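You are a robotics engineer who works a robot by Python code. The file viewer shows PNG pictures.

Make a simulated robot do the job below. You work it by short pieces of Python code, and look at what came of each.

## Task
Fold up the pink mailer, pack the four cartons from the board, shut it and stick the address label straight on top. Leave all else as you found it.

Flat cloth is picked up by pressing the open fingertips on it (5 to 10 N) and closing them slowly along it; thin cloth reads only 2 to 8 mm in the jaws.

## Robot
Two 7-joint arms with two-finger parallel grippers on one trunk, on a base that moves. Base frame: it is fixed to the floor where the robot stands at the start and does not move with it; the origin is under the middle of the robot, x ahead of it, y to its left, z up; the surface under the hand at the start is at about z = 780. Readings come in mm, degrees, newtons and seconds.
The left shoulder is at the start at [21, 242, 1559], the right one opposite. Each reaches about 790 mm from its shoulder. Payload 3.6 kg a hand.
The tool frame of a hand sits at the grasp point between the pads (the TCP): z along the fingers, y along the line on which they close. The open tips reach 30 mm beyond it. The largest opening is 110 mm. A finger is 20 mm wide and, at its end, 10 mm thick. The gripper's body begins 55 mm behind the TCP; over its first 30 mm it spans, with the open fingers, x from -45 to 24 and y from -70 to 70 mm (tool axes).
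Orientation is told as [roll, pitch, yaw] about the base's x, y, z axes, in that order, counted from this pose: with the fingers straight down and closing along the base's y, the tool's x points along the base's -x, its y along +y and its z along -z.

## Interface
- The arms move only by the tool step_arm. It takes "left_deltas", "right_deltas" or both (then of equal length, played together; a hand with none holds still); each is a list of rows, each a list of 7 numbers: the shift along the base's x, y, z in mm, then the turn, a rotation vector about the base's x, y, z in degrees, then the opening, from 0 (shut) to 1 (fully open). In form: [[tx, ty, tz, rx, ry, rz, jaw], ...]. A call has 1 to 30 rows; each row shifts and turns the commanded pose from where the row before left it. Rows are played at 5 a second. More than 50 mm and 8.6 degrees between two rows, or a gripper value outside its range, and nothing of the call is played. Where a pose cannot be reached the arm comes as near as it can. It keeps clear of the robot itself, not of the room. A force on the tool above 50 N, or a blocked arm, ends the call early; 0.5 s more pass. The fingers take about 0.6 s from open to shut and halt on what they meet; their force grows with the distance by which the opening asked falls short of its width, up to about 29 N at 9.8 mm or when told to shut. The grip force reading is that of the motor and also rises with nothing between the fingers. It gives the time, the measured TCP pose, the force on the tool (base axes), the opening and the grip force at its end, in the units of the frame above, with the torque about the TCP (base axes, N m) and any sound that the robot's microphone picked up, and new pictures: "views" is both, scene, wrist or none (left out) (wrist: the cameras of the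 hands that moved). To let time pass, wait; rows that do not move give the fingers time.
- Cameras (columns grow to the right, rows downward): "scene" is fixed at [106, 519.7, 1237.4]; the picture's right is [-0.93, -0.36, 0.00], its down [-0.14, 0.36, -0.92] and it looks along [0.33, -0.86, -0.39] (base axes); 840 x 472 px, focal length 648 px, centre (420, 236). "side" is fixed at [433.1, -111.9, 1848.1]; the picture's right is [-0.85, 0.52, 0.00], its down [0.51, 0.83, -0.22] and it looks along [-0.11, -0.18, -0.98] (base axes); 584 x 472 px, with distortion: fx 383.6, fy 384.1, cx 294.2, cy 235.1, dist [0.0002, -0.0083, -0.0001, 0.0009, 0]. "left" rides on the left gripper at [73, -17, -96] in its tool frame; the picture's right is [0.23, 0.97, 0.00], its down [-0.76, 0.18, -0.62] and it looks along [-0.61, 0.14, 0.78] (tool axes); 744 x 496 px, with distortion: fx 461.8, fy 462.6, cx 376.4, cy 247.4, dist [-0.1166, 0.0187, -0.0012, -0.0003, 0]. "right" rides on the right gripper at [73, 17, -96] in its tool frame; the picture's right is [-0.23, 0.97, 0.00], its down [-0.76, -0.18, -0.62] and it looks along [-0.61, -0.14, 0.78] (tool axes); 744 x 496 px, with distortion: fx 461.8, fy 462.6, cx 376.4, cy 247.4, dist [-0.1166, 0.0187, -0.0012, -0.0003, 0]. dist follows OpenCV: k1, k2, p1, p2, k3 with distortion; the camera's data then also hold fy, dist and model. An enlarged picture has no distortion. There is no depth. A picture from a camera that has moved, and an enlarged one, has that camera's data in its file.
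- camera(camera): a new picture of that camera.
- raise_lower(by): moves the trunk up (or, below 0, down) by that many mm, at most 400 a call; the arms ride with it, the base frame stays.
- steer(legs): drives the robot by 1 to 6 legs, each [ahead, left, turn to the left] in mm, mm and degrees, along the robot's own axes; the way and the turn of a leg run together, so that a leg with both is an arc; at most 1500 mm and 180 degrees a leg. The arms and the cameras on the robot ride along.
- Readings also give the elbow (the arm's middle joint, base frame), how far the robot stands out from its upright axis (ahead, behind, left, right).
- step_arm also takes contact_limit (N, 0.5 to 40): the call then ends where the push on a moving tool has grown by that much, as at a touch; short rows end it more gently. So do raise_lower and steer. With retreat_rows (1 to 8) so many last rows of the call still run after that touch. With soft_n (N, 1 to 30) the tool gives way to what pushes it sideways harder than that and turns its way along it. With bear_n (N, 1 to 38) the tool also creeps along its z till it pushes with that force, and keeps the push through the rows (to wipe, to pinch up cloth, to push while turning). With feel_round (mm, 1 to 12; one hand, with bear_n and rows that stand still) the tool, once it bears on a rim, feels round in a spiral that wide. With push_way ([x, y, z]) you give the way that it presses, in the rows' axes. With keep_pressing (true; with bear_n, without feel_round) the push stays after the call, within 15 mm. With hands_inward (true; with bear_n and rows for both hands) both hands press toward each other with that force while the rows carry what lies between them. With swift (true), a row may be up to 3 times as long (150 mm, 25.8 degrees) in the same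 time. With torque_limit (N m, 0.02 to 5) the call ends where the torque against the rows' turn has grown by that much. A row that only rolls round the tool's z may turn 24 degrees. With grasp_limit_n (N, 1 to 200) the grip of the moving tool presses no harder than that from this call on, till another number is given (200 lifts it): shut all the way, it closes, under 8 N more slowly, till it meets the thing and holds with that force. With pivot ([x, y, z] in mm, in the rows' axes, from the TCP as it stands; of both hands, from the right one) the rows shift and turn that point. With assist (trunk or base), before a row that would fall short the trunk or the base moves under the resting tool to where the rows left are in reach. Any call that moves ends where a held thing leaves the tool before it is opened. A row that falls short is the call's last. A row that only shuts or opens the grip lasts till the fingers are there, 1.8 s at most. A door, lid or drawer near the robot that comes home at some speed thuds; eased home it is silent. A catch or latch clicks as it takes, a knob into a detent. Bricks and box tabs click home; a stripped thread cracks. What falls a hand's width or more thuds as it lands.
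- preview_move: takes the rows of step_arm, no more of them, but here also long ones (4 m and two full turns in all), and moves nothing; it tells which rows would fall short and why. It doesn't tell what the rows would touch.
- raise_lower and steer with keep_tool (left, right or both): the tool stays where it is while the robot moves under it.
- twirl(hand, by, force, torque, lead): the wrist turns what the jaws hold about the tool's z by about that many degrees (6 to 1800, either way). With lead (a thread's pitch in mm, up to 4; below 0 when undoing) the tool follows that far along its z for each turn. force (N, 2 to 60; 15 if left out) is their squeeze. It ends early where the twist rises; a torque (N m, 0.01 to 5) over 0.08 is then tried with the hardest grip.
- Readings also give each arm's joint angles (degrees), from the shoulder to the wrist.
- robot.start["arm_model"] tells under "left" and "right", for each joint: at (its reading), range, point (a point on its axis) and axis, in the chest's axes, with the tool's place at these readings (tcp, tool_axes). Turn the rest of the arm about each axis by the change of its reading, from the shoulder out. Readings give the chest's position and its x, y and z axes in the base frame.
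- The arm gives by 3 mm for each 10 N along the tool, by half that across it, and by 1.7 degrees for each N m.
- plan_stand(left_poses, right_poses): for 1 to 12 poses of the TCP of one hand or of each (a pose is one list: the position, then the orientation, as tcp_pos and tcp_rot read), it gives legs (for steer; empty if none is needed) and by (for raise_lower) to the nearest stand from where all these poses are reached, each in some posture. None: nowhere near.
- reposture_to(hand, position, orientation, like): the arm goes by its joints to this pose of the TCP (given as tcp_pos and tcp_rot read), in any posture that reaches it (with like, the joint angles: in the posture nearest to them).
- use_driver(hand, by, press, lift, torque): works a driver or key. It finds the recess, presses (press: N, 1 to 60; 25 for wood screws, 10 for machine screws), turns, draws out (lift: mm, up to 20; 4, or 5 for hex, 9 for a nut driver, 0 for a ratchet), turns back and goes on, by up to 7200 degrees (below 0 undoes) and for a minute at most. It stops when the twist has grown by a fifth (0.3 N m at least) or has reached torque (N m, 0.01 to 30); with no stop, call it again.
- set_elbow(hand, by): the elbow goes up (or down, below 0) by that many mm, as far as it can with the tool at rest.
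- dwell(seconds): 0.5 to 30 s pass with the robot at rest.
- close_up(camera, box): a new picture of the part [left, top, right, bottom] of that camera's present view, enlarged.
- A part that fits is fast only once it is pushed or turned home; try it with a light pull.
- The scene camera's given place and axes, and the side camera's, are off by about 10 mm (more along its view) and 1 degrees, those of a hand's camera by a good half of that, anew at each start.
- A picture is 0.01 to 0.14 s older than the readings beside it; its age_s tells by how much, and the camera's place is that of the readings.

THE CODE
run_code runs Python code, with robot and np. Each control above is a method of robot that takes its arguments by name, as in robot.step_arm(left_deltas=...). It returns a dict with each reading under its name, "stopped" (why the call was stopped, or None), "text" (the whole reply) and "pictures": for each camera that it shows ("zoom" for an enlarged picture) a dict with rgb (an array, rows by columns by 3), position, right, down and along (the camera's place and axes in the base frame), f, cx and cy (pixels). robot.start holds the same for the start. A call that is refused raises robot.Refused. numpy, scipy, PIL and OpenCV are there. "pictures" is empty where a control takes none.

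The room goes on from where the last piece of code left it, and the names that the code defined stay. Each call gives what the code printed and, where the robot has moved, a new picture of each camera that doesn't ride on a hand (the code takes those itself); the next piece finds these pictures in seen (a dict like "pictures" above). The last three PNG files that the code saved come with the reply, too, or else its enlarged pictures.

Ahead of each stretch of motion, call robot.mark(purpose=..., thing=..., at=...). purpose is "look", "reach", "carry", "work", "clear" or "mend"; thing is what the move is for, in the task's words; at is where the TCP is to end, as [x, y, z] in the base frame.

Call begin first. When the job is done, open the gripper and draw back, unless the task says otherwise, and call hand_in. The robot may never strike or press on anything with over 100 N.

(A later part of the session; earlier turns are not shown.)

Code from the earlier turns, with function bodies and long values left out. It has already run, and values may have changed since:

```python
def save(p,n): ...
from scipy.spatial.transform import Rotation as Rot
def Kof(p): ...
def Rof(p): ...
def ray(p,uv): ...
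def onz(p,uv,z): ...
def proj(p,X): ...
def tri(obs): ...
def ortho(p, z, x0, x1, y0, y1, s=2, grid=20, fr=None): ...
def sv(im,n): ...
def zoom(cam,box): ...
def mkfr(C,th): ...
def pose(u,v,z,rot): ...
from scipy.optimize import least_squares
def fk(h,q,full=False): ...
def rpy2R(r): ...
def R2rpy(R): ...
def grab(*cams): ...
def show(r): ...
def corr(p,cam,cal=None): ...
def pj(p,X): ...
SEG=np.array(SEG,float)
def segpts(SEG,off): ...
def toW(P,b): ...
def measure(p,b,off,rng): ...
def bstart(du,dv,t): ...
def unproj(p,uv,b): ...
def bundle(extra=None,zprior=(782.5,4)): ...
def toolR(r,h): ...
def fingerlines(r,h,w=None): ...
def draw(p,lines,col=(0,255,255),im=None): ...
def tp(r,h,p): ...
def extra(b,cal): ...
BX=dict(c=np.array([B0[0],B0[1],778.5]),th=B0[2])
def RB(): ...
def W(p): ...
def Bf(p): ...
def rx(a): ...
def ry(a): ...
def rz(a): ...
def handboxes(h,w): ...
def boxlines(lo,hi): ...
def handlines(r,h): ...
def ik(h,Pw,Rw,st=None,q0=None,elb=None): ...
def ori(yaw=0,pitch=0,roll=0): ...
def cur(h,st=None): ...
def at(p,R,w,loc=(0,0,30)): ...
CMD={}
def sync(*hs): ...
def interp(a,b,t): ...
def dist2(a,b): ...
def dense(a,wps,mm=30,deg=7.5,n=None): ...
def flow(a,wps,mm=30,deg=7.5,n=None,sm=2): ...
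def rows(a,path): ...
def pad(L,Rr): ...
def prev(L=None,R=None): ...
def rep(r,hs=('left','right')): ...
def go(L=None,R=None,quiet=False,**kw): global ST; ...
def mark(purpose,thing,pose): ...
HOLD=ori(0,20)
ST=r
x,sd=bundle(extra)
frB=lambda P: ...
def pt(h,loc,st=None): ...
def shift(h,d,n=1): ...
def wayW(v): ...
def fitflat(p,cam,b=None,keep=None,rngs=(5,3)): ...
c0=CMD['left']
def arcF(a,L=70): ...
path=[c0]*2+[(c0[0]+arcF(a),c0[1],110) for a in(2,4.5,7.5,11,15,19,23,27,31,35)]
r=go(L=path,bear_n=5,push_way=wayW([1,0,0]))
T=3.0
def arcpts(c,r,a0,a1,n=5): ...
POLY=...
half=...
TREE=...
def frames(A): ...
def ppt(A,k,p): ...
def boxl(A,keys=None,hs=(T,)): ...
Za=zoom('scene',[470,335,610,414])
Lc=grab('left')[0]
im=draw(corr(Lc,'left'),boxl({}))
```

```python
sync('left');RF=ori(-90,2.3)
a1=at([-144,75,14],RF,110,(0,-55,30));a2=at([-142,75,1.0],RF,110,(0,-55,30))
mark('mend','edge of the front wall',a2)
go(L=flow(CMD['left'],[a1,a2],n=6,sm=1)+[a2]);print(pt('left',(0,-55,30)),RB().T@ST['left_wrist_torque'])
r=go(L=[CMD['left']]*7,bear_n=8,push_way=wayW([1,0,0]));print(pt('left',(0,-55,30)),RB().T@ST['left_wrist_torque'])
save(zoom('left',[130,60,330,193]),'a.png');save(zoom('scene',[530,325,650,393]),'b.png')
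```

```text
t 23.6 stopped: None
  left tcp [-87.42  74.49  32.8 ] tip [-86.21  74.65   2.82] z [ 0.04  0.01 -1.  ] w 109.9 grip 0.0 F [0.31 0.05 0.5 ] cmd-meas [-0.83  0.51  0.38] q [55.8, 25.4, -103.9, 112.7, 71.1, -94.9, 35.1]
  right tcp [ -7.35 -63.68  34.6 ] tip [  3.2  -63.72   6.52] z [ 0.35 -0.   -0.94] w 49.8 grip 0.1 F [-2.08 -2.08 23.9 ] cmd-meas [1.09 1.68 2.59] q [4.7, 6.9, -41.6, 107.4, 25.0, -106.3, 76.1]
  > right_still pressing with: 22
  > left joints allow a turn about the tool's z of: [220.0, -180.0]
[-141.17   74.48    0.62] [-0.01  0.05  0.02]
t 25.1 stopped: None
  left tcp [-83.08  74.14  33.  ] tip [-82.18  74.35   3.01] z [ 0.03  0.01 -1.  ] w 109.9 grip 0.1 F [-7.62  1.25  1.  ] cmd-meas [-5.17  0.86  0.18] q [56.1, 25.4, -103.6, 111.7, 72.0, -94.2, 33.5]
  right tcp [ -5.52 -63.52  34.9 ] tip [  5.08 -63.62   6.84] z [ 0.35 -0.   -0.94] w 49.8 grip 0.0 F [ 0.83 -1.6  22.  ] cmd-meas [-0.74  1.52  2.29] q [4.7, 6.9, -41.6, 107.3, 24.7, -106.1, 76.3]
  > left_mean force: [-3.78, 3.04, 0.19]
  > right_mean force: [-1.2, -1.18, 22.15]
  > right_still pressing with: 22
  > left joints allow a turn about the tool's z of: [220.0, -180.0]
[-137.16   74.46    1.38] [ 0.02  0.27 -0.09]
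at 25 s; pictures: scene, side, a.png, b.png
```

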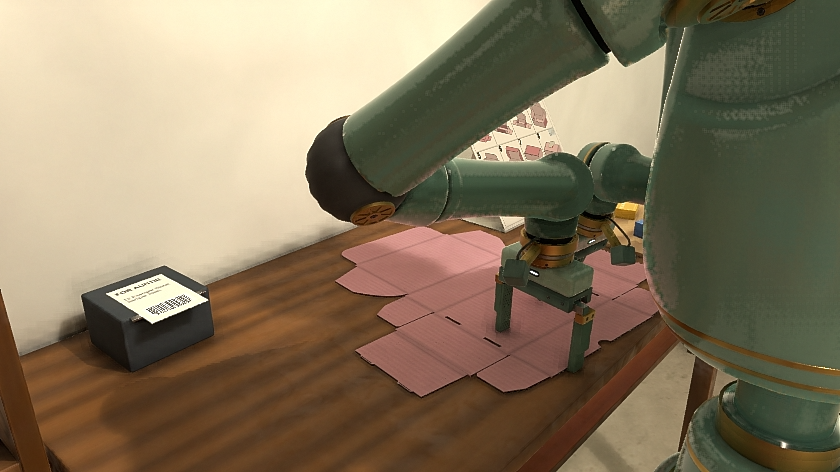

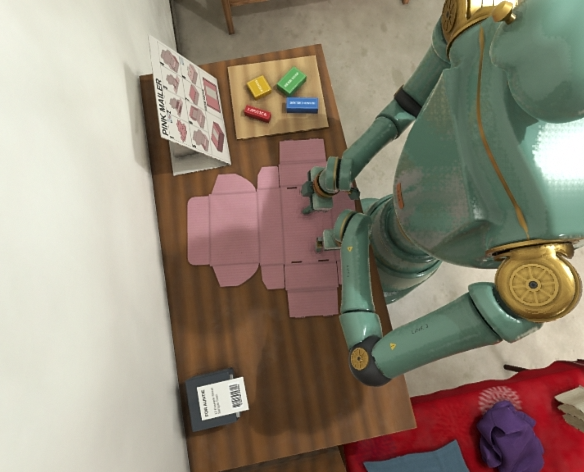

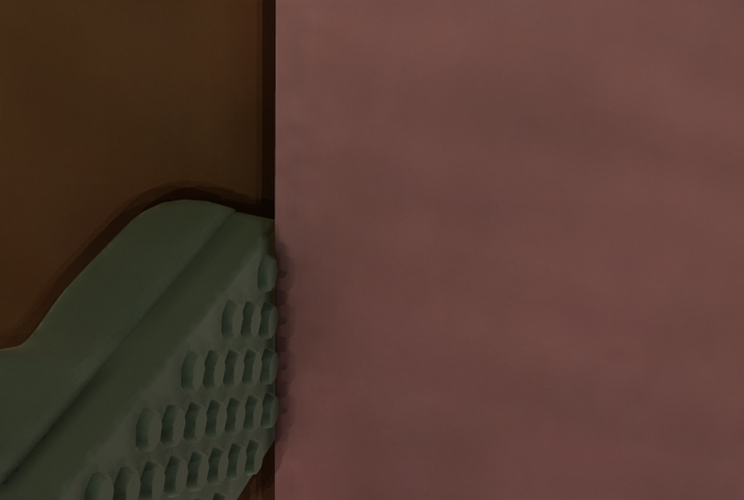

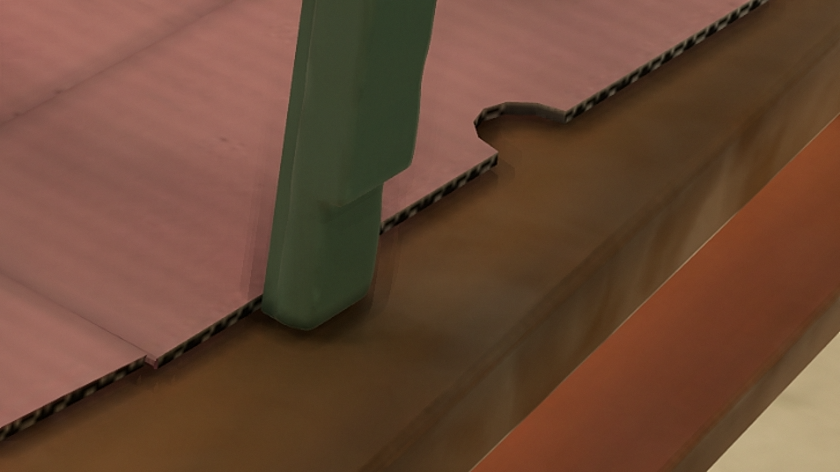

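```python
CMD['left']=(cur('left')[0]+[1.0,0,0],CMD['left'][1],110);c0=CMD['left']
path=[(c0[0]+arcF(a)+[.3,0,0],c0[1],110) for a in(3,7)]
mark('work','front wall of the pink mailer',path[-1])
r=go(L=path);print(pt('left',(0,-55,30)),RB().T@r['left_wrist_torque'])
save(zoom('left',[130,60,330,193]),'a.png');save(zoom('scene',[530,325,650,393]),'b.png')
```

```text
t 26.0 stopped: None
  left tcp [-81.55  74.03  40.1 ] tip [-80.71  74.28  10.11] z [ 0.03  0.01 -1.  ] w 109.9 grip 0.2 F [-7.01  2.68 -1.5 ] cmd-meas [0.3  0.11 1.43] q [57.0, 25.5, -103.4, 112.8, 73.2, -95.4, 34.3]
  right tcp [ -5.3  -63.52  34.9 ] tip [  5.31 -63.63   6.84] z [ 0.35 -0.   -0.94] w 49.8 grip 0.0 F [ 0.08 -2.55 21.7 ] cmd-meas [-0.97  1.52  2.29] q [4.7, 6.8, -41.6, 107.3, 24.7, -106.1, 76.4]
  > right_still pressing with: 22
  > left joints allow a turn about the tool's z of: [220.0, -180.0]
[-135.69   74.59    8.58] [ 0.06  0.1  -0.21]
at 26 s; pictures: scene, side, a.png, b.png
```

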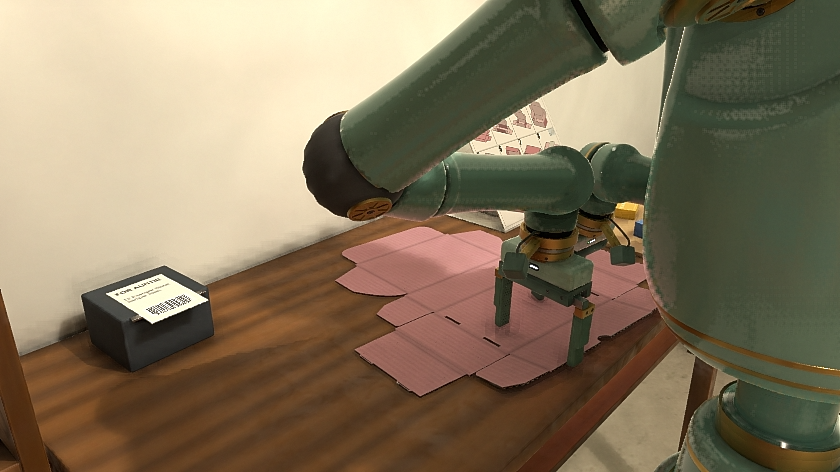

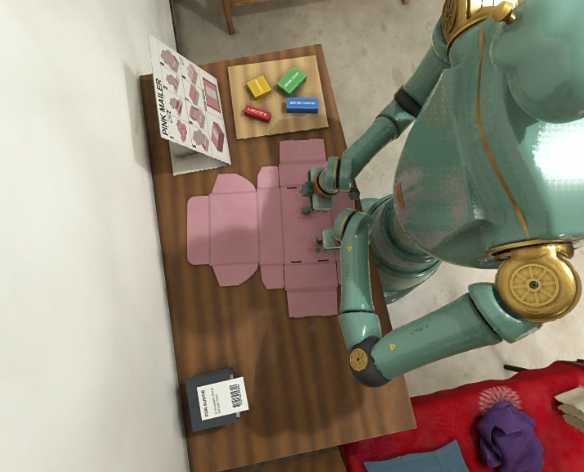

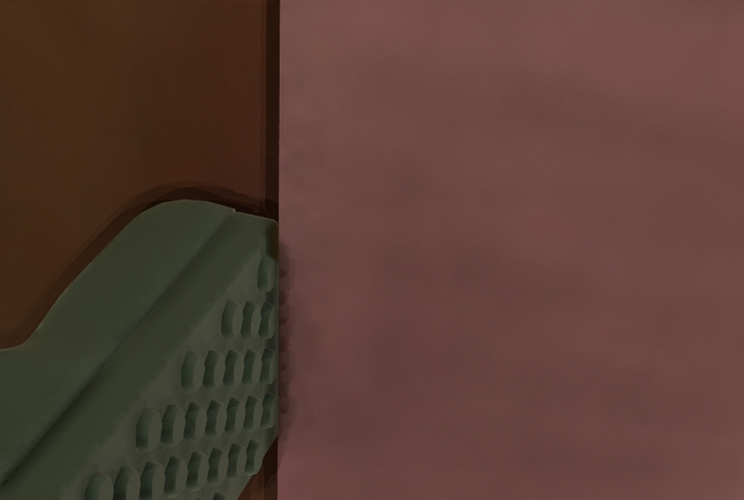

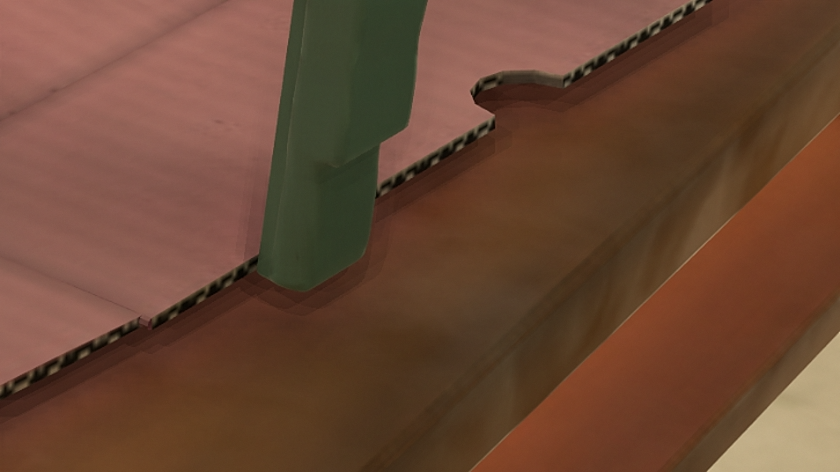

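```python
def radF(a): a=np.radians(a);return np.array([np.cos(a),0,-np.sin(a)])
path=[(c0[0]+arcF(a)+radF(a)*(.3+a/100),c0[1],110) for a in(11,16,22,28,34,40,46,52,58,62,65)]
mark('work','front wall of the pink mailer',path[-1])
r=go(L=path);print(pt('left',(0,-55,30)),RB().T@r['left_wrist_torque'])
save(grab('left')[0],'a.png');save(zoom('scene',[480,270,640,360]),'b.png')
```

```text
t 28.5 stopped: None
  left tcp [-40.87  75.44  97.3 ] tip [-39.88  75.49  67.32] z [ 0.03  0.   -1.  ] w 109.9 grip 0.0 F [-4.52  0.26  0.5 ] cmd-meas [-0.39 -1.3  -1.72] q [65.1, 26.3, -99.2, 114.9, 84.8, -99.1, 33.1]
  right tcp [ -4.98 -63.47  34.9 ] tip [  5.62 -63.6    6.84] z [ 0.35 -0.   -0.94] w 49.8 grip 0.0 F [ 1.26 -0.92 22.3 ] cmd-meas [-1.28  1.47  2.29] q [4.7, 6.8, -41.6, 107.3, 24.6, -106.1, 76.5]
  > right_still pressing with: 22
  > left joints allow a turn about the tool's z of: [180.0, -140.0]
[-94.85  75.59  65.49] [ 0.03  0.17 -0.08]
at 29 s; pictures: scene, side, a.png, b.png
```

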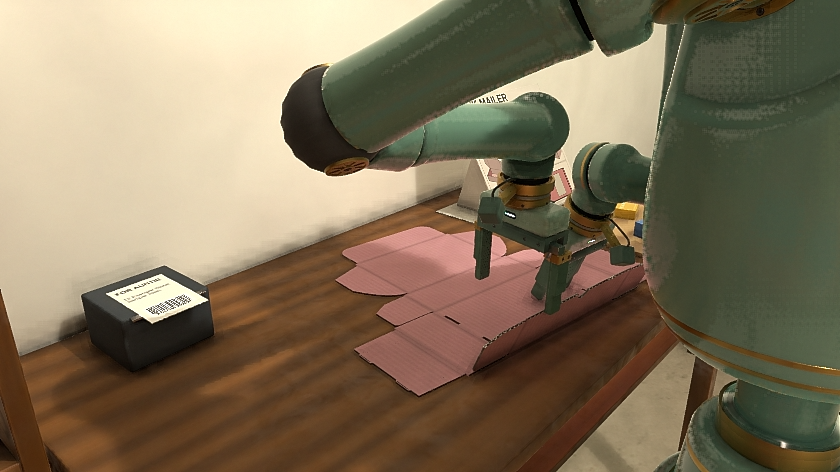

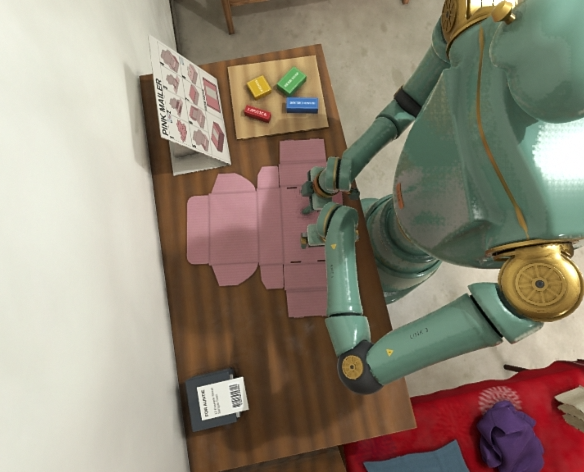

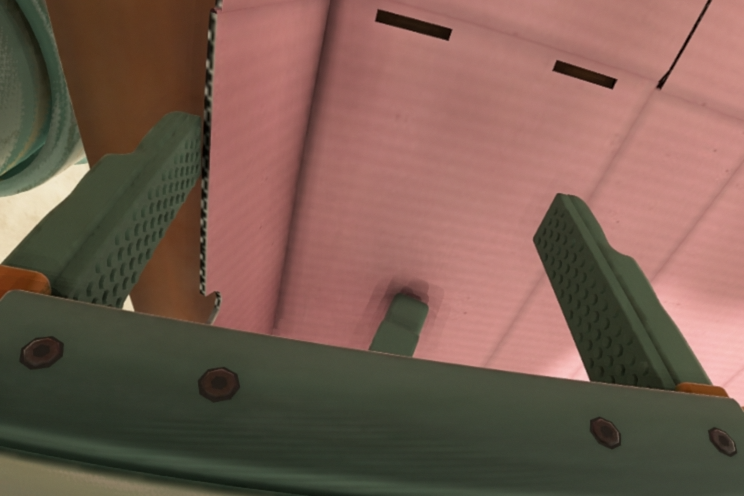

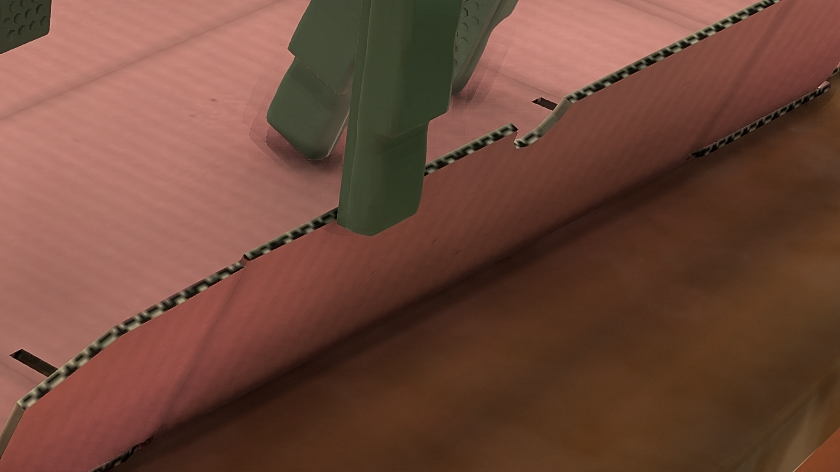

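```python
def setbox(b):
    cw={h:(W(CMD[h][0]),RB()@CMD[h][1],CMD[h][2]) for h in CMD}
    BX['c']=np.array([b[0],b[1],779.3]);BX['th']=b[2]
    for h in cw: CMD[h]=(Bf(cw[h][0]),RB().T@cw[h][1],cw[h][2])
def fitpose(obs,keep,b=None,rngs=(8,5,3)):
    b=np.array([*BX['c'][:2],BX['th'],782.2]) if b is None else b;OFF=x[28:].reshape(-1,2);P,N,I=segpts(SEG,OFF)
    obs=[corr(p,c) for c,p in obs]
    for rng in rngs:
        ms=[measure(p,b,OFF,rng) for p in obs];ms=[m[[keep(P[int(j)],I[int(j)]) for j in m[:,0]]] for m in ms]
        f=lambda y:np.concatenate([((unproj(p,m[:,1:],np.r_[y,782.2])-P[m[:,0].astype(int)])*N[m[:,0].astype(int)]).sum(1) for p,m in zip(obs,ms)])
        b=np.r_[least_squares(f,b[:3],loss='cauchy',f_scale=rng/6).x,782.2]
    print('fit',b,[len(m) for m in ms],np.median(np.abs(f(b[:3]))).round(2));return b
b=fitpose([('side',zoom('side',[165,130,385,330]))],lambda p,i:i>3);setbox(b)
print(pt('left',(0,-55,30)))
def padF(a,r):
    "pad end that sets the front wall at angle a, touching at radius r"
    return ppt({'F':a},'F',[-71-r,72,0])
e=CMD['left'][0]-cur('left')[0];Rl=CMD['left'][1];print(e,padF(65,70))
def PL(p): q=at(p,Rl,110,(0,-55,30));return (q[0]+[0,0,-1],q[1],110)
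pts_=[[-89,72,65],[-82,72,64],[-75,72,63],padF(95,60),padF(101,59),padF(107,58),padF(112,58)]
path=[PL(p) for p in pts_]
mark('work','front wall of the pink mailer',path[-1])
r=go(L=path+[path[-1]]*2);print(pt('left',(0,-55,30)))
Lq=grab('left')[0];sv(draw(corr(Lq,'left'),boxl({'F':112},['F','floor'])),'a.png')
path=[PL(p) for p in (padF(103,58),padF(94,58),padF(85,58),padF(78,58))]
mark('clear','front wall of the pink mailer',path[-1])
r=go(L=path+[path[-1]]*2);print(pt('left',(0,-55,30)))
Lq=grab('left')[0];sv(draw(corr(Lq,'left'),boxl({'F':90},['F','floor'])),'b.png')
Zq=zoom('scene',[440,260,660,400]);sv(draw(corr(Zq,'scene'),boxl({'F':90},['F','eFL','oL'])),'c.png')
```

```text
fit [ 268.01 -325.56  -28.4   782.2 ] [195] 0.11
[-99.17  73.64  65.49]
[-0.36 -1.3  -1.72] [-101.94   72.     64.31]
t 30.4 stopped: None
  left tcp [ 4.95 73.45 88.6 ] tip [ 5.89 73.57 58.61] z [ 0.03  0.   -1.  ] w 109.9 grip 0.3 F [-3.31  1.28  3.5 ] cmd-meas [-1.87 -0.41 -1.58] q [65.7, 24.8, -96.2, 104.7, 86.5, -95.7, 22.8]
  right tcp [ -6.63 -63.66  34.9 ] tip [  3.97 -63.58   6.84] z [ 0.35  0.   -0.94] w 49.8 grip 0.1 F [ 1.65 -1.38 20.6 ] cmd-meas [-1.31  1.45  2.29] q [4.7, 6.8, -41.6, 107.3, 24.6, -106.1, 76.5]
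  > left_mean force: [-2.35, 1.04, 3.64]
  > right_mean force: [0.34, -1.63, 22.42]
  > right_still pressing with: 22
  > left joints allow a turn about the tool's z of: [190.0, -150.0]
[-49.08  72.53  56.89]
t 31.7 stopped: None
  left tcp [-28.34  74.67  89.1 ] tip [-27.19  74.8   59.12] z [ 0.04  0.   -1.  ] w 109.9 grip 0.0 F [-1.6  -0.41  0.8 ] cmd-meas [-2.45 -1.63  0.  ] q [65.0, 26.0, -98.4, 111.4, 84.4, -97.5, 29.6]
  right tcp [ -6.63 -63.66  34.9 ] tip [  3.97 -63.58   6.84] z [ 0.35  0.   -0.94] w 49.8 grip 0.1 F [ 0.58 -1.28 22.6 ] cmd-meas [-1.31  1.45  2.29] q [4.7, 6.8, -41.6, 107.3, 24.6, -106.2, 76.5]
  > left_mean force: [-1.3, 0.63, 0.87]
  > right_mean force: [0.25, -1.42, 22.48]
  > right_still pressing with: 22
  > left joints allow a turn about the tool's z of: [190.0, -140.0]
[-82.14  73.56  57.01]
at 32 s; pictures: scene, side, a.png, b.png, c.png
```

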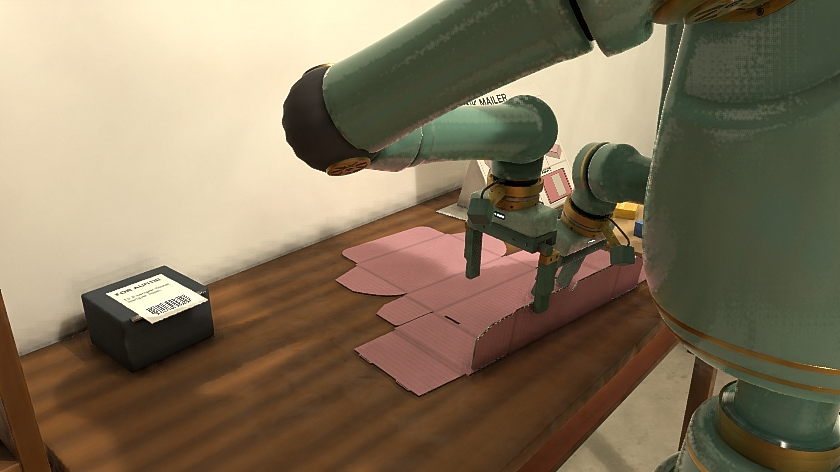

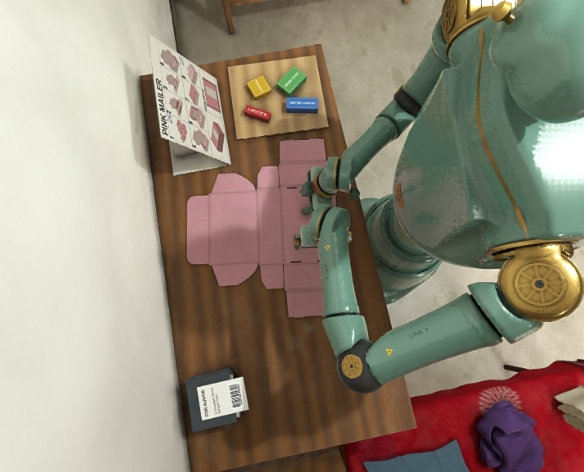

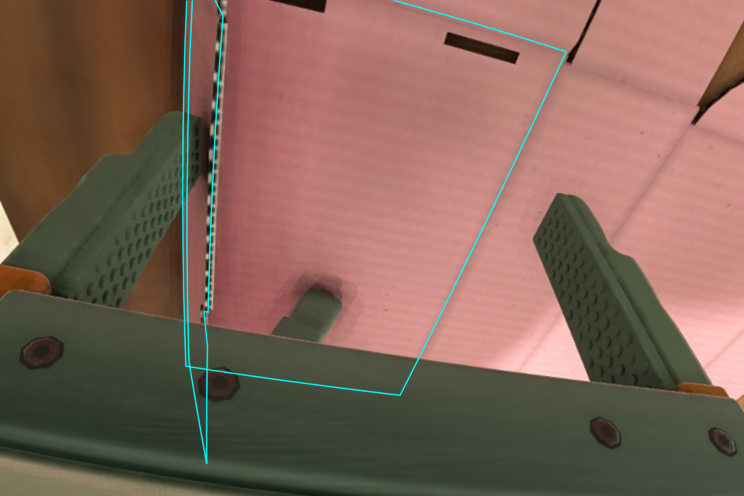

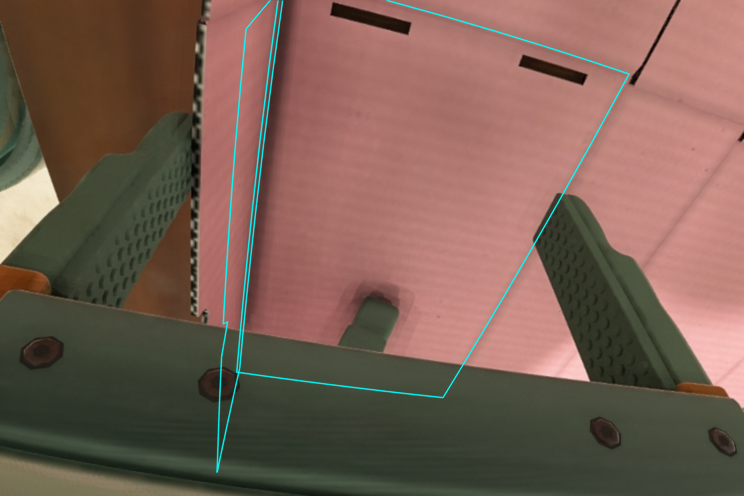

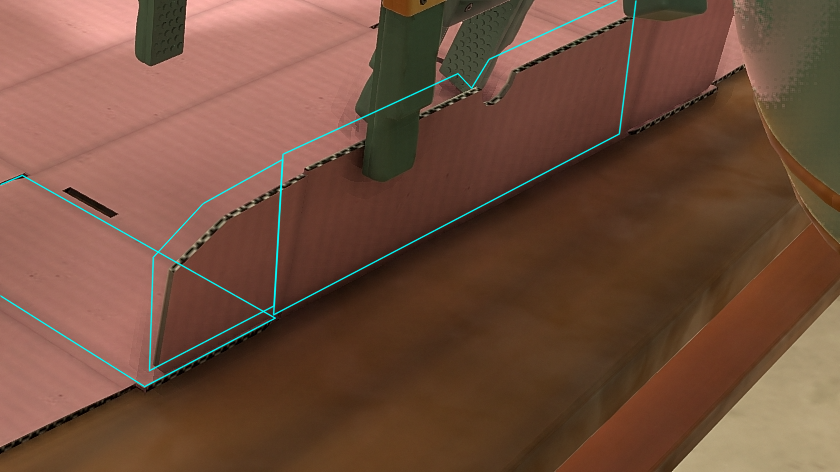

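```python
def mf(r,h): return RB().T@np.array(r.get(h+'_mean force',r[h+'_ft_force']))
path=[PL([-90,72,55]),PL([-99,72,51]),PL([-107,72,46]),PL([-113,72,42])]
mark('clear','front wall of the pink mailer',path[-1])
r=go(L=path+[path[-1]]*2);print(pt('left',(0,-55,30)),mf(r,'left'))
def fan(p,A,key,angs,keys):
    im=None
    for a,col in zip(angs,[(0,255,255),(255,255,0),(0,255,0),(255,255,255)]): im=draw(p,boxl({**A,key:a},keys),col,im)
    return im
Lq=grab('left')[0];sv(fan(corr(Lq,'left'),{},'F',(60,70),['F']),'b.png')
Zq=zoom('scene',[440,280,620,390]);sv(fan(corr(Zq,'scene'),{},'F',(60,70),['F','eFL']),'c.png')
```

```text
t 33.0 stopped: None
  left tcp [-56.23  73.91  73.1 ] tip [-55.03  74.04  43.12] z [ 0.04  0.   -1.  ] w 109.9 grip 0.0 F [-0.78 -0.88 -1.1 ] cmd-meas [-3.02 -0.87  0.08] q [62.0, 26.2, -100.8, 114.1, 79.7, -97.4, 33.5]
  right tcp [ -6.63 -63.66  34.9 ] tip [  3.97 -63.58   6.84] z [ 0.35  0.   -0.94] w 49.8 grip 0.0 F [ 0.32 -0.17 23.1 ] cmd-meas [-1.31  1.45  2.29] q [4.7, 6.8, -41.6, 107.3, 24.6, -106.2, 76.5]
  > left_mean force: [-0.39, 0.13, 0.15]
  > right_mean force: [0.1, -1.2, 22.61]
  > right_still pressing with: 22
  > left joints allow a turn about the tool's z of: [180.0, -140.0]
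[-109.98   72.8    40.92] [-0.4  -0.07  0.15]
at 33 s; pictures: scene, side, b.png, c.png
```

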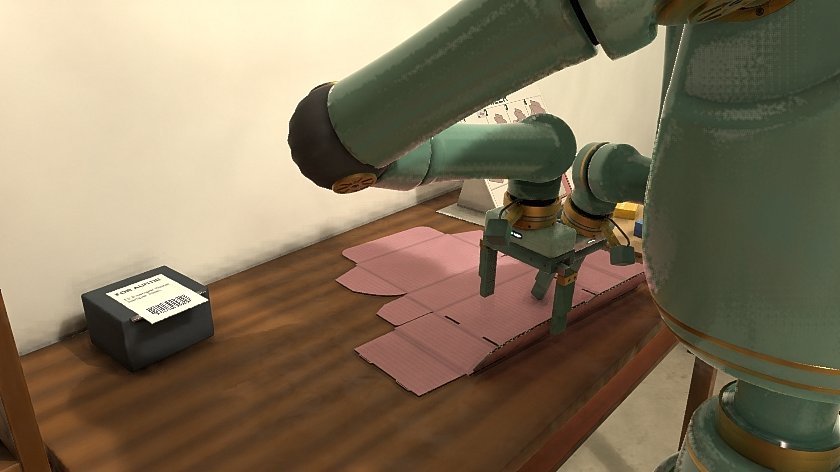

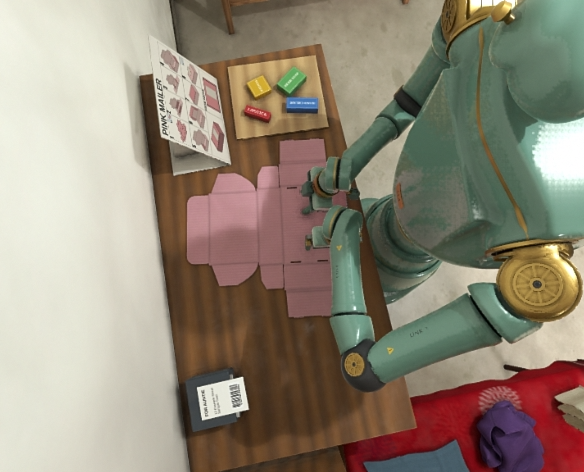

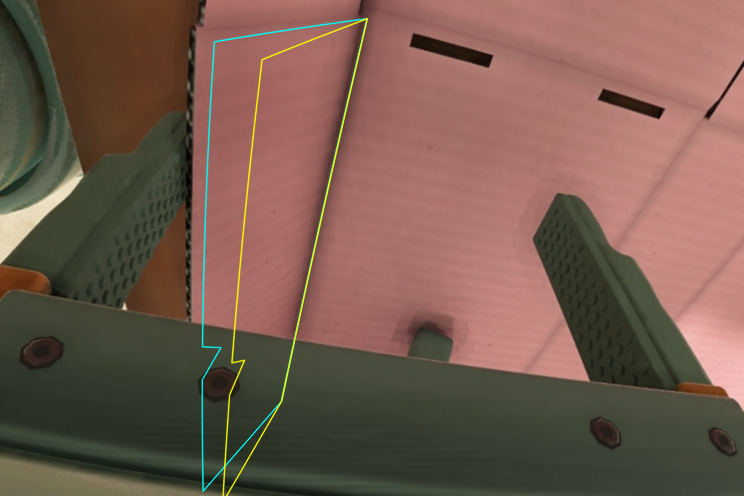

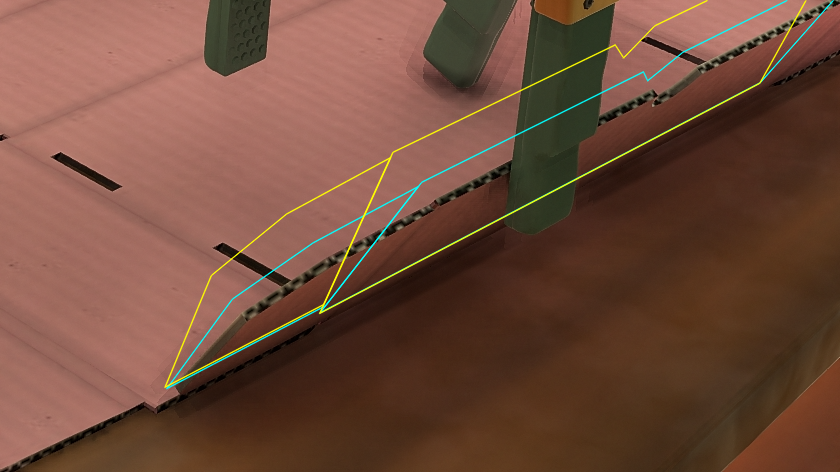

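```python
sync('right');CMD['right']=(CMD['right'][0]+[0,0,-2.5],HOLD,50.)
h1=at([8,-62,13],HOLD,50);h2=at([24,-62,13],HOLD,50);h3=at([27,-62,7.5],HOLD,50)
mark('reach','floor of the pink mailer',h3)
go(L=dense(CMD['left'],[PL([-118,72,42])],n=2),R=[at([4,-63,11],HOLD,50),h1,h2,h3])
mark('work','hold down the floor of the pink mailer',h3)
r=go(R=[CMD['right']]*4,bear_n=22,push_way=[0,0,-1],keep_pressing=True)
Zq=zoom('scene',[440,280,620,390]);sv(fan(corr(Zq,'scene'),{},'F',(45,55),['F','eFL']),'c.png')
Rl=ori(-90,2.3)
path=[PL(p) for p in([-108,72,47],[-97,72,52],[-86,72,55],[-74,72,57])]+[PL(padF(a,57)) for a in(98,108,118,127,136,144,150,155)]
print(prev(path))
```

```text
t 34.3 stopped: None
  left tcp [-62.29  74.38  73.5 ] tip [-61.09  74.52  43.52] z [ 0.04  0.   -1.  ] w 109.9 grip 0.1 F [ 0.59 -0.25 -0.3 ] cmd-meas [-1.97 -1.35 -0.32] q [61.8, 26.2, -101.1, 114.8, 79.4, -97.7, 34.3]
  right tcp [ 14.2 -61.6  34.3] tip [ 24.45 -61.32   6.11] z [ 0.34  0.01 -0.94] w 49.8 grip 0.1 F [-5.27 -0.35 12.1 ] cmd-meas [ 2.54 -0.4   1.39] q [7.8, 5.4, -40.1, 103.9, 26.6, -106.0, 74.4]
  > left joints allow a turn about the tool's z of: [170.0, -140.0]
  > right joints allow a turn about the tool's z of: [30.0, -320.0]
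t 35.2 stopped: None
  left tcp [-62.78  74.24  73.6 ] tip [-61.58  74.37  43.62] z [ 0.04  0.   -1.  ] w 109.9 grip 0.0 F [-0.05  0.09 -0.2 ] cmd-meas [-1.48 -1.2  -0.42] q [61.8, 26.2, -101.1, 114.7, 79.4, -97.7, 34.3]
  right tcp [ 14.15 -61.51  34.1 ] tip [ 24.46 -61.35   5.93] z [ 0.34  0.01 -0.94] w 49.8 grip 0.1 F [-6.38 -2.08 23.4 ] cmd-meas [ 2.59 -0.49  1.59] q [7.8, 5.4, -40.2, 103.7, 26.4, -105.7, 74.3]
  > left_mean force: [-0.14, 0.15, -0.09]
  > right_mean force: [-6.27, 1.32, 20.72]
  > right_still pressing with: 22
  > right joints allow a turn about the tool's z of: [30.0, -320.0]
every row is in reach
at 35 s; pictures: scene, side, c.png
```

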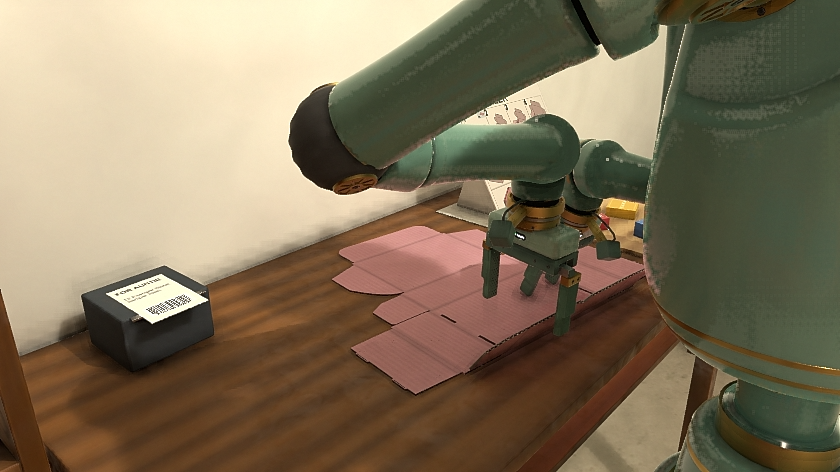

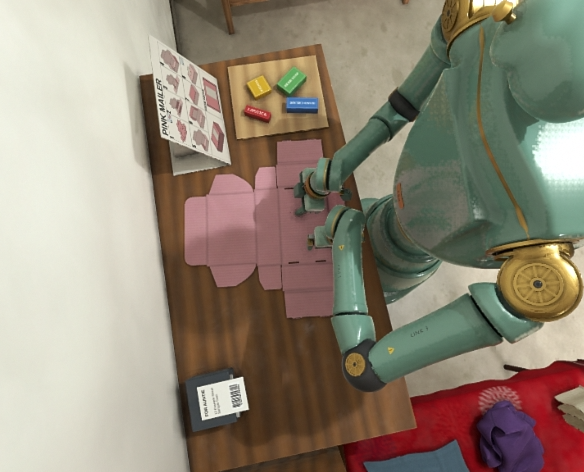

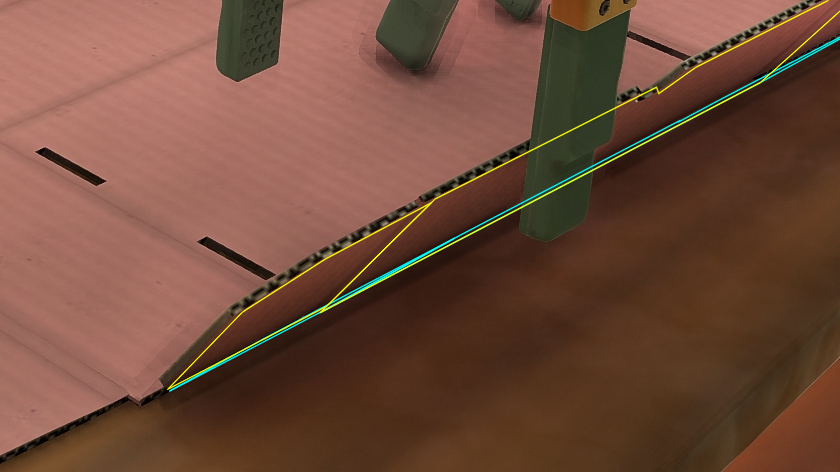

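```python
b=fitpose([('side',zoom('side',[165,130,385,330]))],lambda p,i:i>3,rngs=(12,8,5,3));setbox(b)
print(pt('right',(0,0,30)),pt('left',(0,-55,30)),CMD['left'][0]-cur('left')[0])
Zq=zoom('scene',[440,280,620,390]);sv(fan(corr(Zq,'scene'),{},'F',(50,55),['F','eFL']),'c.png')
Rl=ori(-90,2.3)
def PL(p): q=at(p,Rl,110,(0,-55,30));return (q[0]+[-1,0,-1],q[1],110)
path=[PL(p) for p in([-110,66,47],[-98,66,52],[-86,66,55],[-74,66,57])]+[PL(padF(a,57)-[0,6,0]) for a in(98,108,118,127,136,144,150,155)]
mark('work','front wall of the pink mailer',path[-1])
r=go(L=path+[path[-1]]*2);print(pt('left',(0,-55,30)),mf(r,'left'))
for i in range(2):
    r=robot.dwell(seconds=1.5);print(RB().T@np.array(r['left_ft_force']),r.get('left_mean force'),RB().T@np.array(r['left_wrist_torque']))
ST=r
Zq=zoom('scene',[420,260,620,380]);sv(fan(corr(Zq,'scene'),{},'F',(155,),['F','eFL']),'b.png')
```

```text
fit [ 274.38 -327.43  -28.11  782.2 ] [193] 0.14
[ 17.65 -62.83   5.93] [-122.65   72.37   41.42] [-1.49 -1.19 -0.42]
t 38.2 stopped: None
  left tcp [32.49 65.92 63.1 ] tip [32.65 65.97 33.1 ] z [ 0.01  0.   -1.  ] w 109.9 grip 0.4 F [-7.88  3.5  13.9 ] cmd-meas [ 0.29  0.08 -4.97] q [64.2, 20.6, -94.6, 92.0, 87.1, -91.6, 11.5]
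  right tcp [  7.57 -61.68  35.4 ] tip [ 18.08 -61.55   7.3 ] z [ 0.35  0.   -0.94] w 49.8 grip 0.1 F [-2.43 -0.96 22.1 ] cmd-meas [ 2.35 -1.76  0.29] q [7.9, 5.4, -40.2, 103.4, 26.1, -105.4, 74.5]
  > left_mean force: [-6.12, 7.99, 15.98]
  > right_mean force: [-2.97, 0.35, 21.5]
  > right_still pressing with: 22
  > left joints allow a turn about the tool's z of: [180.0, -160.0]
[-22.35  66.44  32.81] [-9.16  4.16 15.98]
[-7.05  2.58  9.9 ] [-4.83, 6.22, 11.64] [ 0.07  0.81 -0.16]
[-5.79  2.35  8.5 ] [-4.02, 5.25, 10.45] [ 0.06  0.72 -0.16]
at 41 s; pictures: scene, side, c.png, b.png
```

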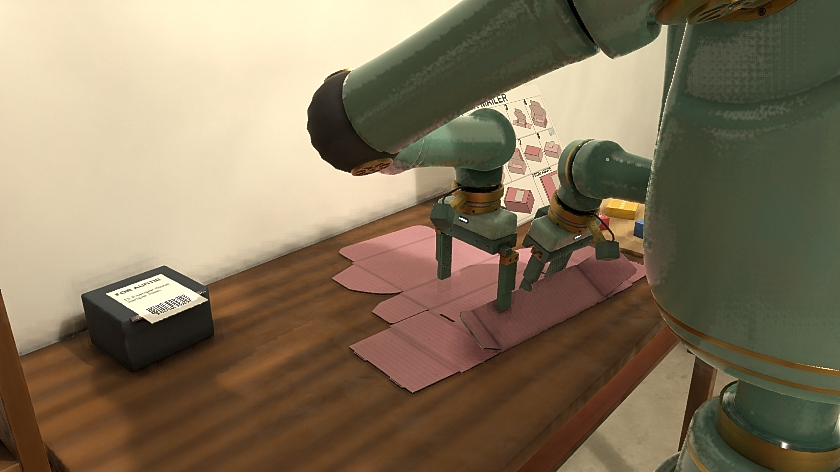

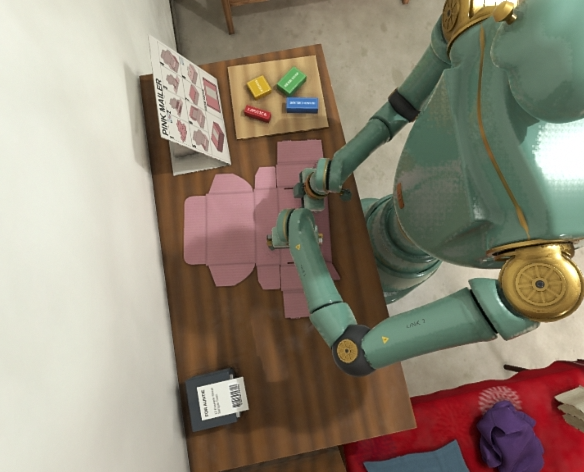

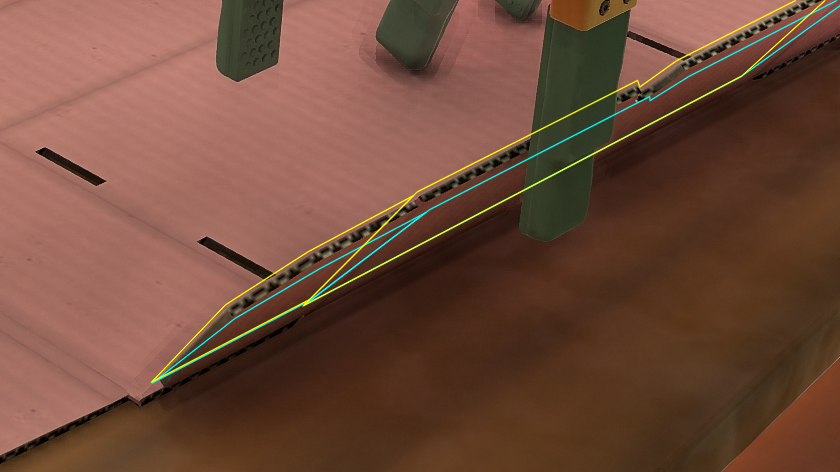

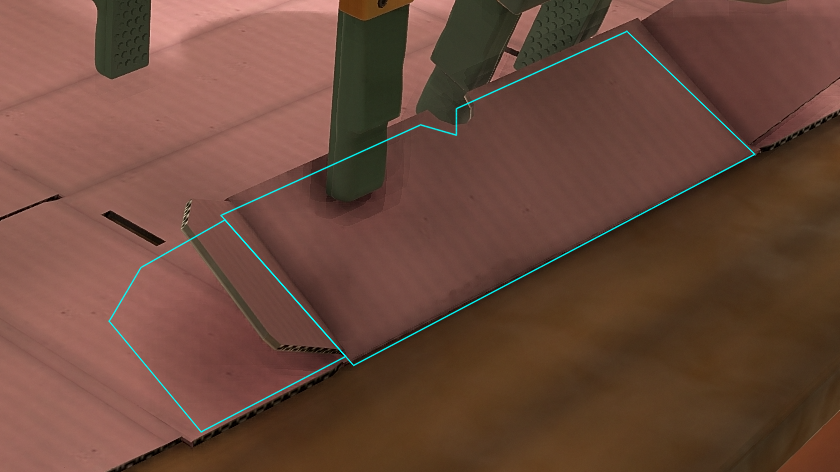

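```python
Lq=grab('left')[0];save(Lq,'a.png')
path=[PL(padF(a,57)-[0,6,0]) for a in(147,138,126,114,102)]+[PL(p) for p in([-74,66,57],[-84,66,56],[-94,66,54])]
mark('clear','front wall of the pink mailer',path[-1])
r=go(L=path+[path[-1]]*2);print(pt('left',(0,-55,30)),mf(r,'left'))
Lq=grab('left')[0];sv(fan(corr(Lq,'left'),{},'F',(70,80,90),['F']),'b.png')
Zq=zoom('scene',[430,250,660,390]);sv(fan(corr(Zq,'scene'),{},'F',(70,80,90),['F','eFL']),'c.png')
```

```text
t 44.0 stopped: None
  left tcp [-37.78  67.15  85.8 ] tip [-36.58  67.2   55.82] z [ 0.04  0.   -1.  ] w 109.9 grip 0.1 F [ 0.09 -0.18  0.9 ] cmd-meas [-3.47 -1.15 -0.62] q [64.6, 24.8, -99.1, 110.8, 83.4, -97.2, 29.5]
  right tcp [  7.84 -61.76  35.4 ] tip [ 18.25 -61.6    7.26] z [ 0.35  0.01 -0.94] w 49.8 grip 0.1 F [-5.22 -0.41 22.9 ] cmd-meas [ 2.08 -1.67  0.29] q [7.9, 5.3, -40.1, 103.6, 26.2, -105.7, 74.5]
  > left_mean force: [-0.33, 0.51, -0.05]
  > right_mean force: [-4.64, 1.23, 22.64]
  > right_still pressing with: 22
  > left joints allow a turn about the tool's z of: [170.0, -130.0]
[-91.53  67.39  53.62] [-0.53  0.29 -0.05]
at 44 s; pictures: scene, side, a.png, b.png, c.png
```

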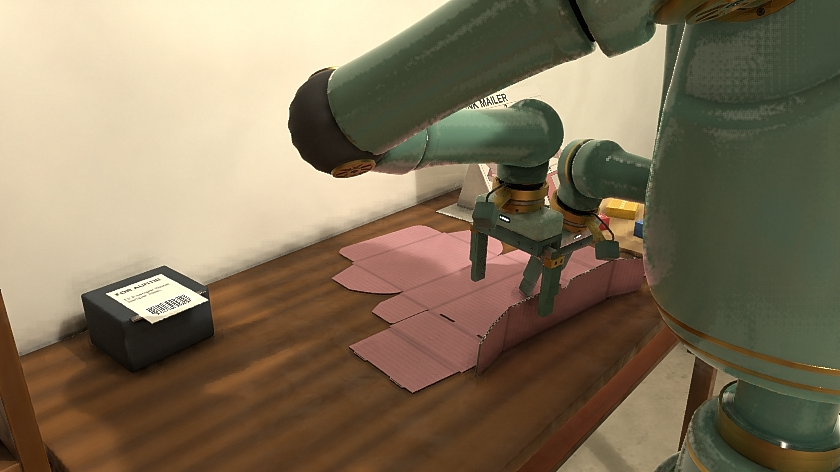

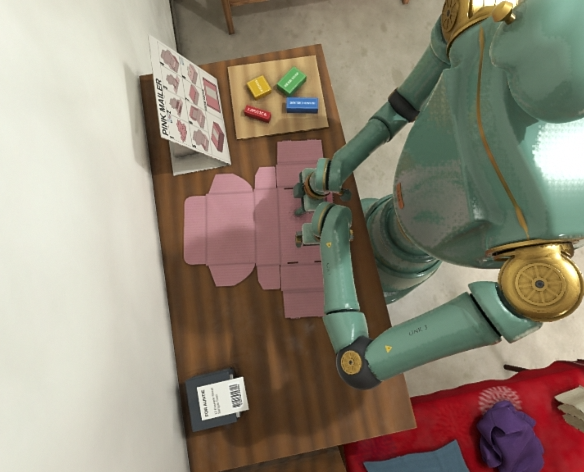

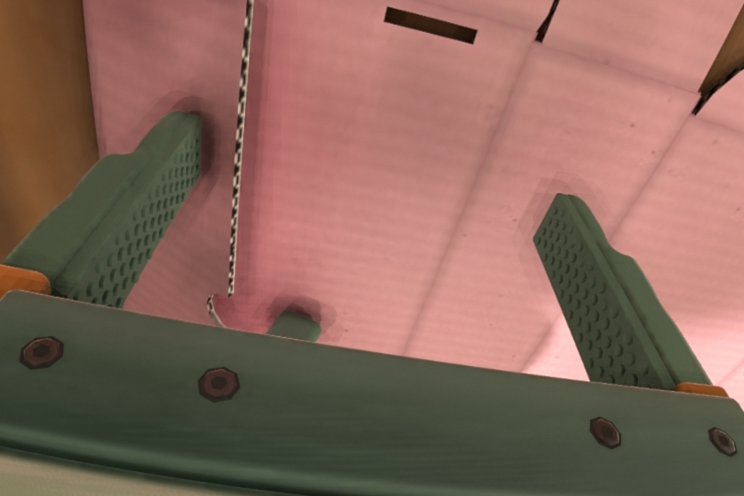

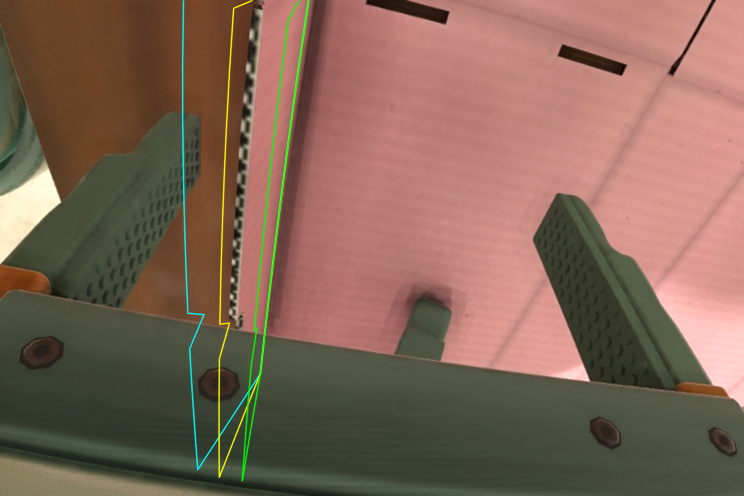

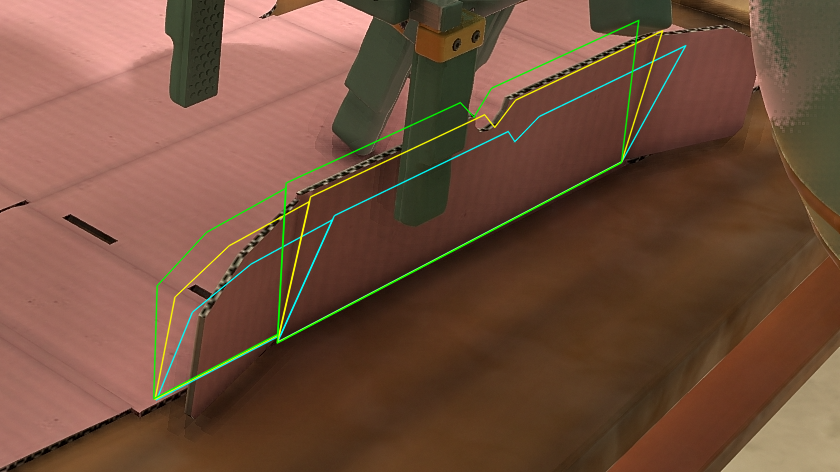

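```python
def psd(poly,P):
    V=np.array(poly,float);d=np.full(len(P),1e9);ins=np.zeros(len(P),bool)
    for i in range(len(V)):
        a,b=V[i],V[(i+1)%len(V)];e=b-a;w=P-a
        if e@e<1e-9: continue
        t=np.clip(w@e/(e@e),0,1);d=np.minimum(d,((w-t[:,None]*e)**2).sum(1))
        c=((a[1]>P[:,1])!=(b[1]>P[:,1]))&(P[:,0]<a[0]+(P[:,1]-a[1])*e[0]/(e[1] if abs(e[1])>1e-9 else 1e-9));ins^=c
    return np.sqrt(d)*np.where(ins,-1,1)
def surf(lo,hi,s):
    g=[np.linspace(lo[i],hi[i],max(2,int(np.ceil((hi[i]-lo[i])/s))+1)) for i in range(3)]
    P=np.stack(np.meshgrid(*g,indexing='ij'),-1).reshape(-1,3)
    return P[((np.abs(P-lo)<1e-6)|(np.abs(P-hi)<1e-6)).any(1)]
_HP={}
def hpts(h,w):
    k=(h,round(w,1))
    if k not in _HP: _HP[k]={n:surf(np.array(lo,float),np.array(hi,float),2.5 if n[:3] in('tip','fin') else 5) for n,(lo,hi) in handboxes(h,w).items()}
    return _HP[k]
def clear(h,pose,A,lim=8,skip=(),other=None,Fm=None):
    Fm=Fm or frames(A);out=[]
    for n,P in hpts(h,pose[2]).items():
        X=P@pose[1].T+pose[0]
        if X[:,2].min()<lim: out.append((round(X[:,2].min(),1),n,'table'))
        for k in POLY:
            if k in skip: continue
            Q=(X-Fm[k][1])@Fm[k][0];dz=np.abs(Q[:,2]-T/2)-T/2;m=dz<lim
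            if not m.any(): continue
            d2=psd(POLY[k],Q[m,:2]);d=np.where((d2<0)&(dz[m]<0),np.maximum(d2,dz[m]),np.hypot(np.maximum(d2,0),np.maximum(dz[m],0))).min()
            if d<lim: out.append((round(d,1),n,k))
        if other:
            oh='right' if h=='left' else 'left';Q=(X-other[0])@other[1]
            d=min(np.linalg.norm(np.maximum(0,np.maximum(np.array(lo)-Q,Q-np.array(hi))),axis=1).min() for lo,hi in handboxes(oh,other[2]).values())
            if d<lim+10: out.append((round(d,1),n,'other hand'))
    return [(float(a),b,c) for a,b,c in sorted(out)]
A={'F':84.5,'eFL':-15,'eFR':-15}
Zq=zoom('scene',[440,280,580,390]);sv(fan(corr(Zq,'scene'),A,'eFL',(-10,-20,-30),['eFL']),'a.png')
Zq=zoom('side',[270,130,380,310]);sv(fan(corr(Zq,'side'),A,'eFL',(-20,),['eFL','eFR','F']),'b.png')
Rl=ori(-90,0)
def far(u,v,h,w): return at([u,v,h],Rl,w,(0,w/2,30))
EP=[far(-112,156,22,20),far(-98,158,22,22),far(-82,159,22,28),far(-68,156,22,34),far(-55,149,22,40),far(-45,138,22,42),far(-39,125,22,42),far(-37,111,22,42),far(-37,97,22,42),far(-39,85,22,39),far(-43,78,22,33),far(-47,76,22,28)]
def need(h,pose,A,key,lo,hi,sub=None):
    "smallest fold of key, from above, at which the panel is clear of the fingers"
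    for a in np.arange(hi,lo,-1.5):
        c=clear(h,pose,{**A,key:a},lim=.01,skip=[k for k in POLY if k not in (sub or [key])])
        if [q for q in c if q[2]!='table']: return a+1.5
    return lo
for p in EP:
    b_=need('left',p,{**A,'F':89},'eFL',-20,170);print(p[0],p[2],b_,clear('left',p,{**A,'F':89,'eFL':b_},skip=['eFL'],other=cur('right')))
pre=flow(CMD['left'],[far(10,75,85,105),far(-100,145,88,25),far(-112,156,70,20),EP[0]],mm=28)
for p in pre: print(p[0],p[2],clear('left',p,{**A,'eFL':-20},other=cur('right')))
print(prev(pre+EP))
```

```text
[-122.  156.   52.] 20 -20 []
[-109.  158.   52.] 22 -8.5 []
[-96. 159.  52.] 28 11.0 []
[-85. 156.  52.] 34 33.5 []
[-75. 149.  52.] 40 54.5 []
[-66. 138.  52.] 42 74.0 []
[-60. 125.  52.] 42 92.0 [(7.4, 'finm', 'F'), (7.9, 'tipm', 'F')]
[-58. 111.  52.] 42 113.0 [(5.3, 'finm', 'F'), (5.7, 'tipm', 'F')]
[-58.  97.  52.] 42 131.0 [(5.3, 'finm', 'F'), (5.7, 'tipm', 'F')]
[-58.5  85.   52. ] 39 141.5 [(4.3, 'finm', 'F'), (4.7, 'tipm', 'F')]
[-59.5  78.   52. ] 33 150.5 [(2.3, 'finm', 'F'), (2.7, 'tipm', 'F')]
[-61.  76.  52.] 28 155.0 [(1.3, 'finm', 'F'), (1.7, 'tipm', 'F')]
[-47.3   76.43 102.25] 101.06737389125118 []
[-58.35  89.99 112.39] 87.28616997681101 []
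[-74.08 106.49 116.  ] 68.9461178832818 []
[-91.24 123.82 116.05] 49.62830241016055 []
[-106.43  139.37  111.03] 33.61391875925359 []
[-116.59  150.07   97.51] 24.12544334608933 [(3.7, 'tipp', 'eFL')]
[-120.97  154.84   76.44] 20.65934074444172 [(3.5, 'tipp', 'eFL')]
[-122.  156.   52.] 20.0 [(-0.4, 'finp', 'eFL'), (5.1, 'tipp', 'eFL')]
every row is in reach
at 44 s; pictures: scene, side, a.png, b.png
```

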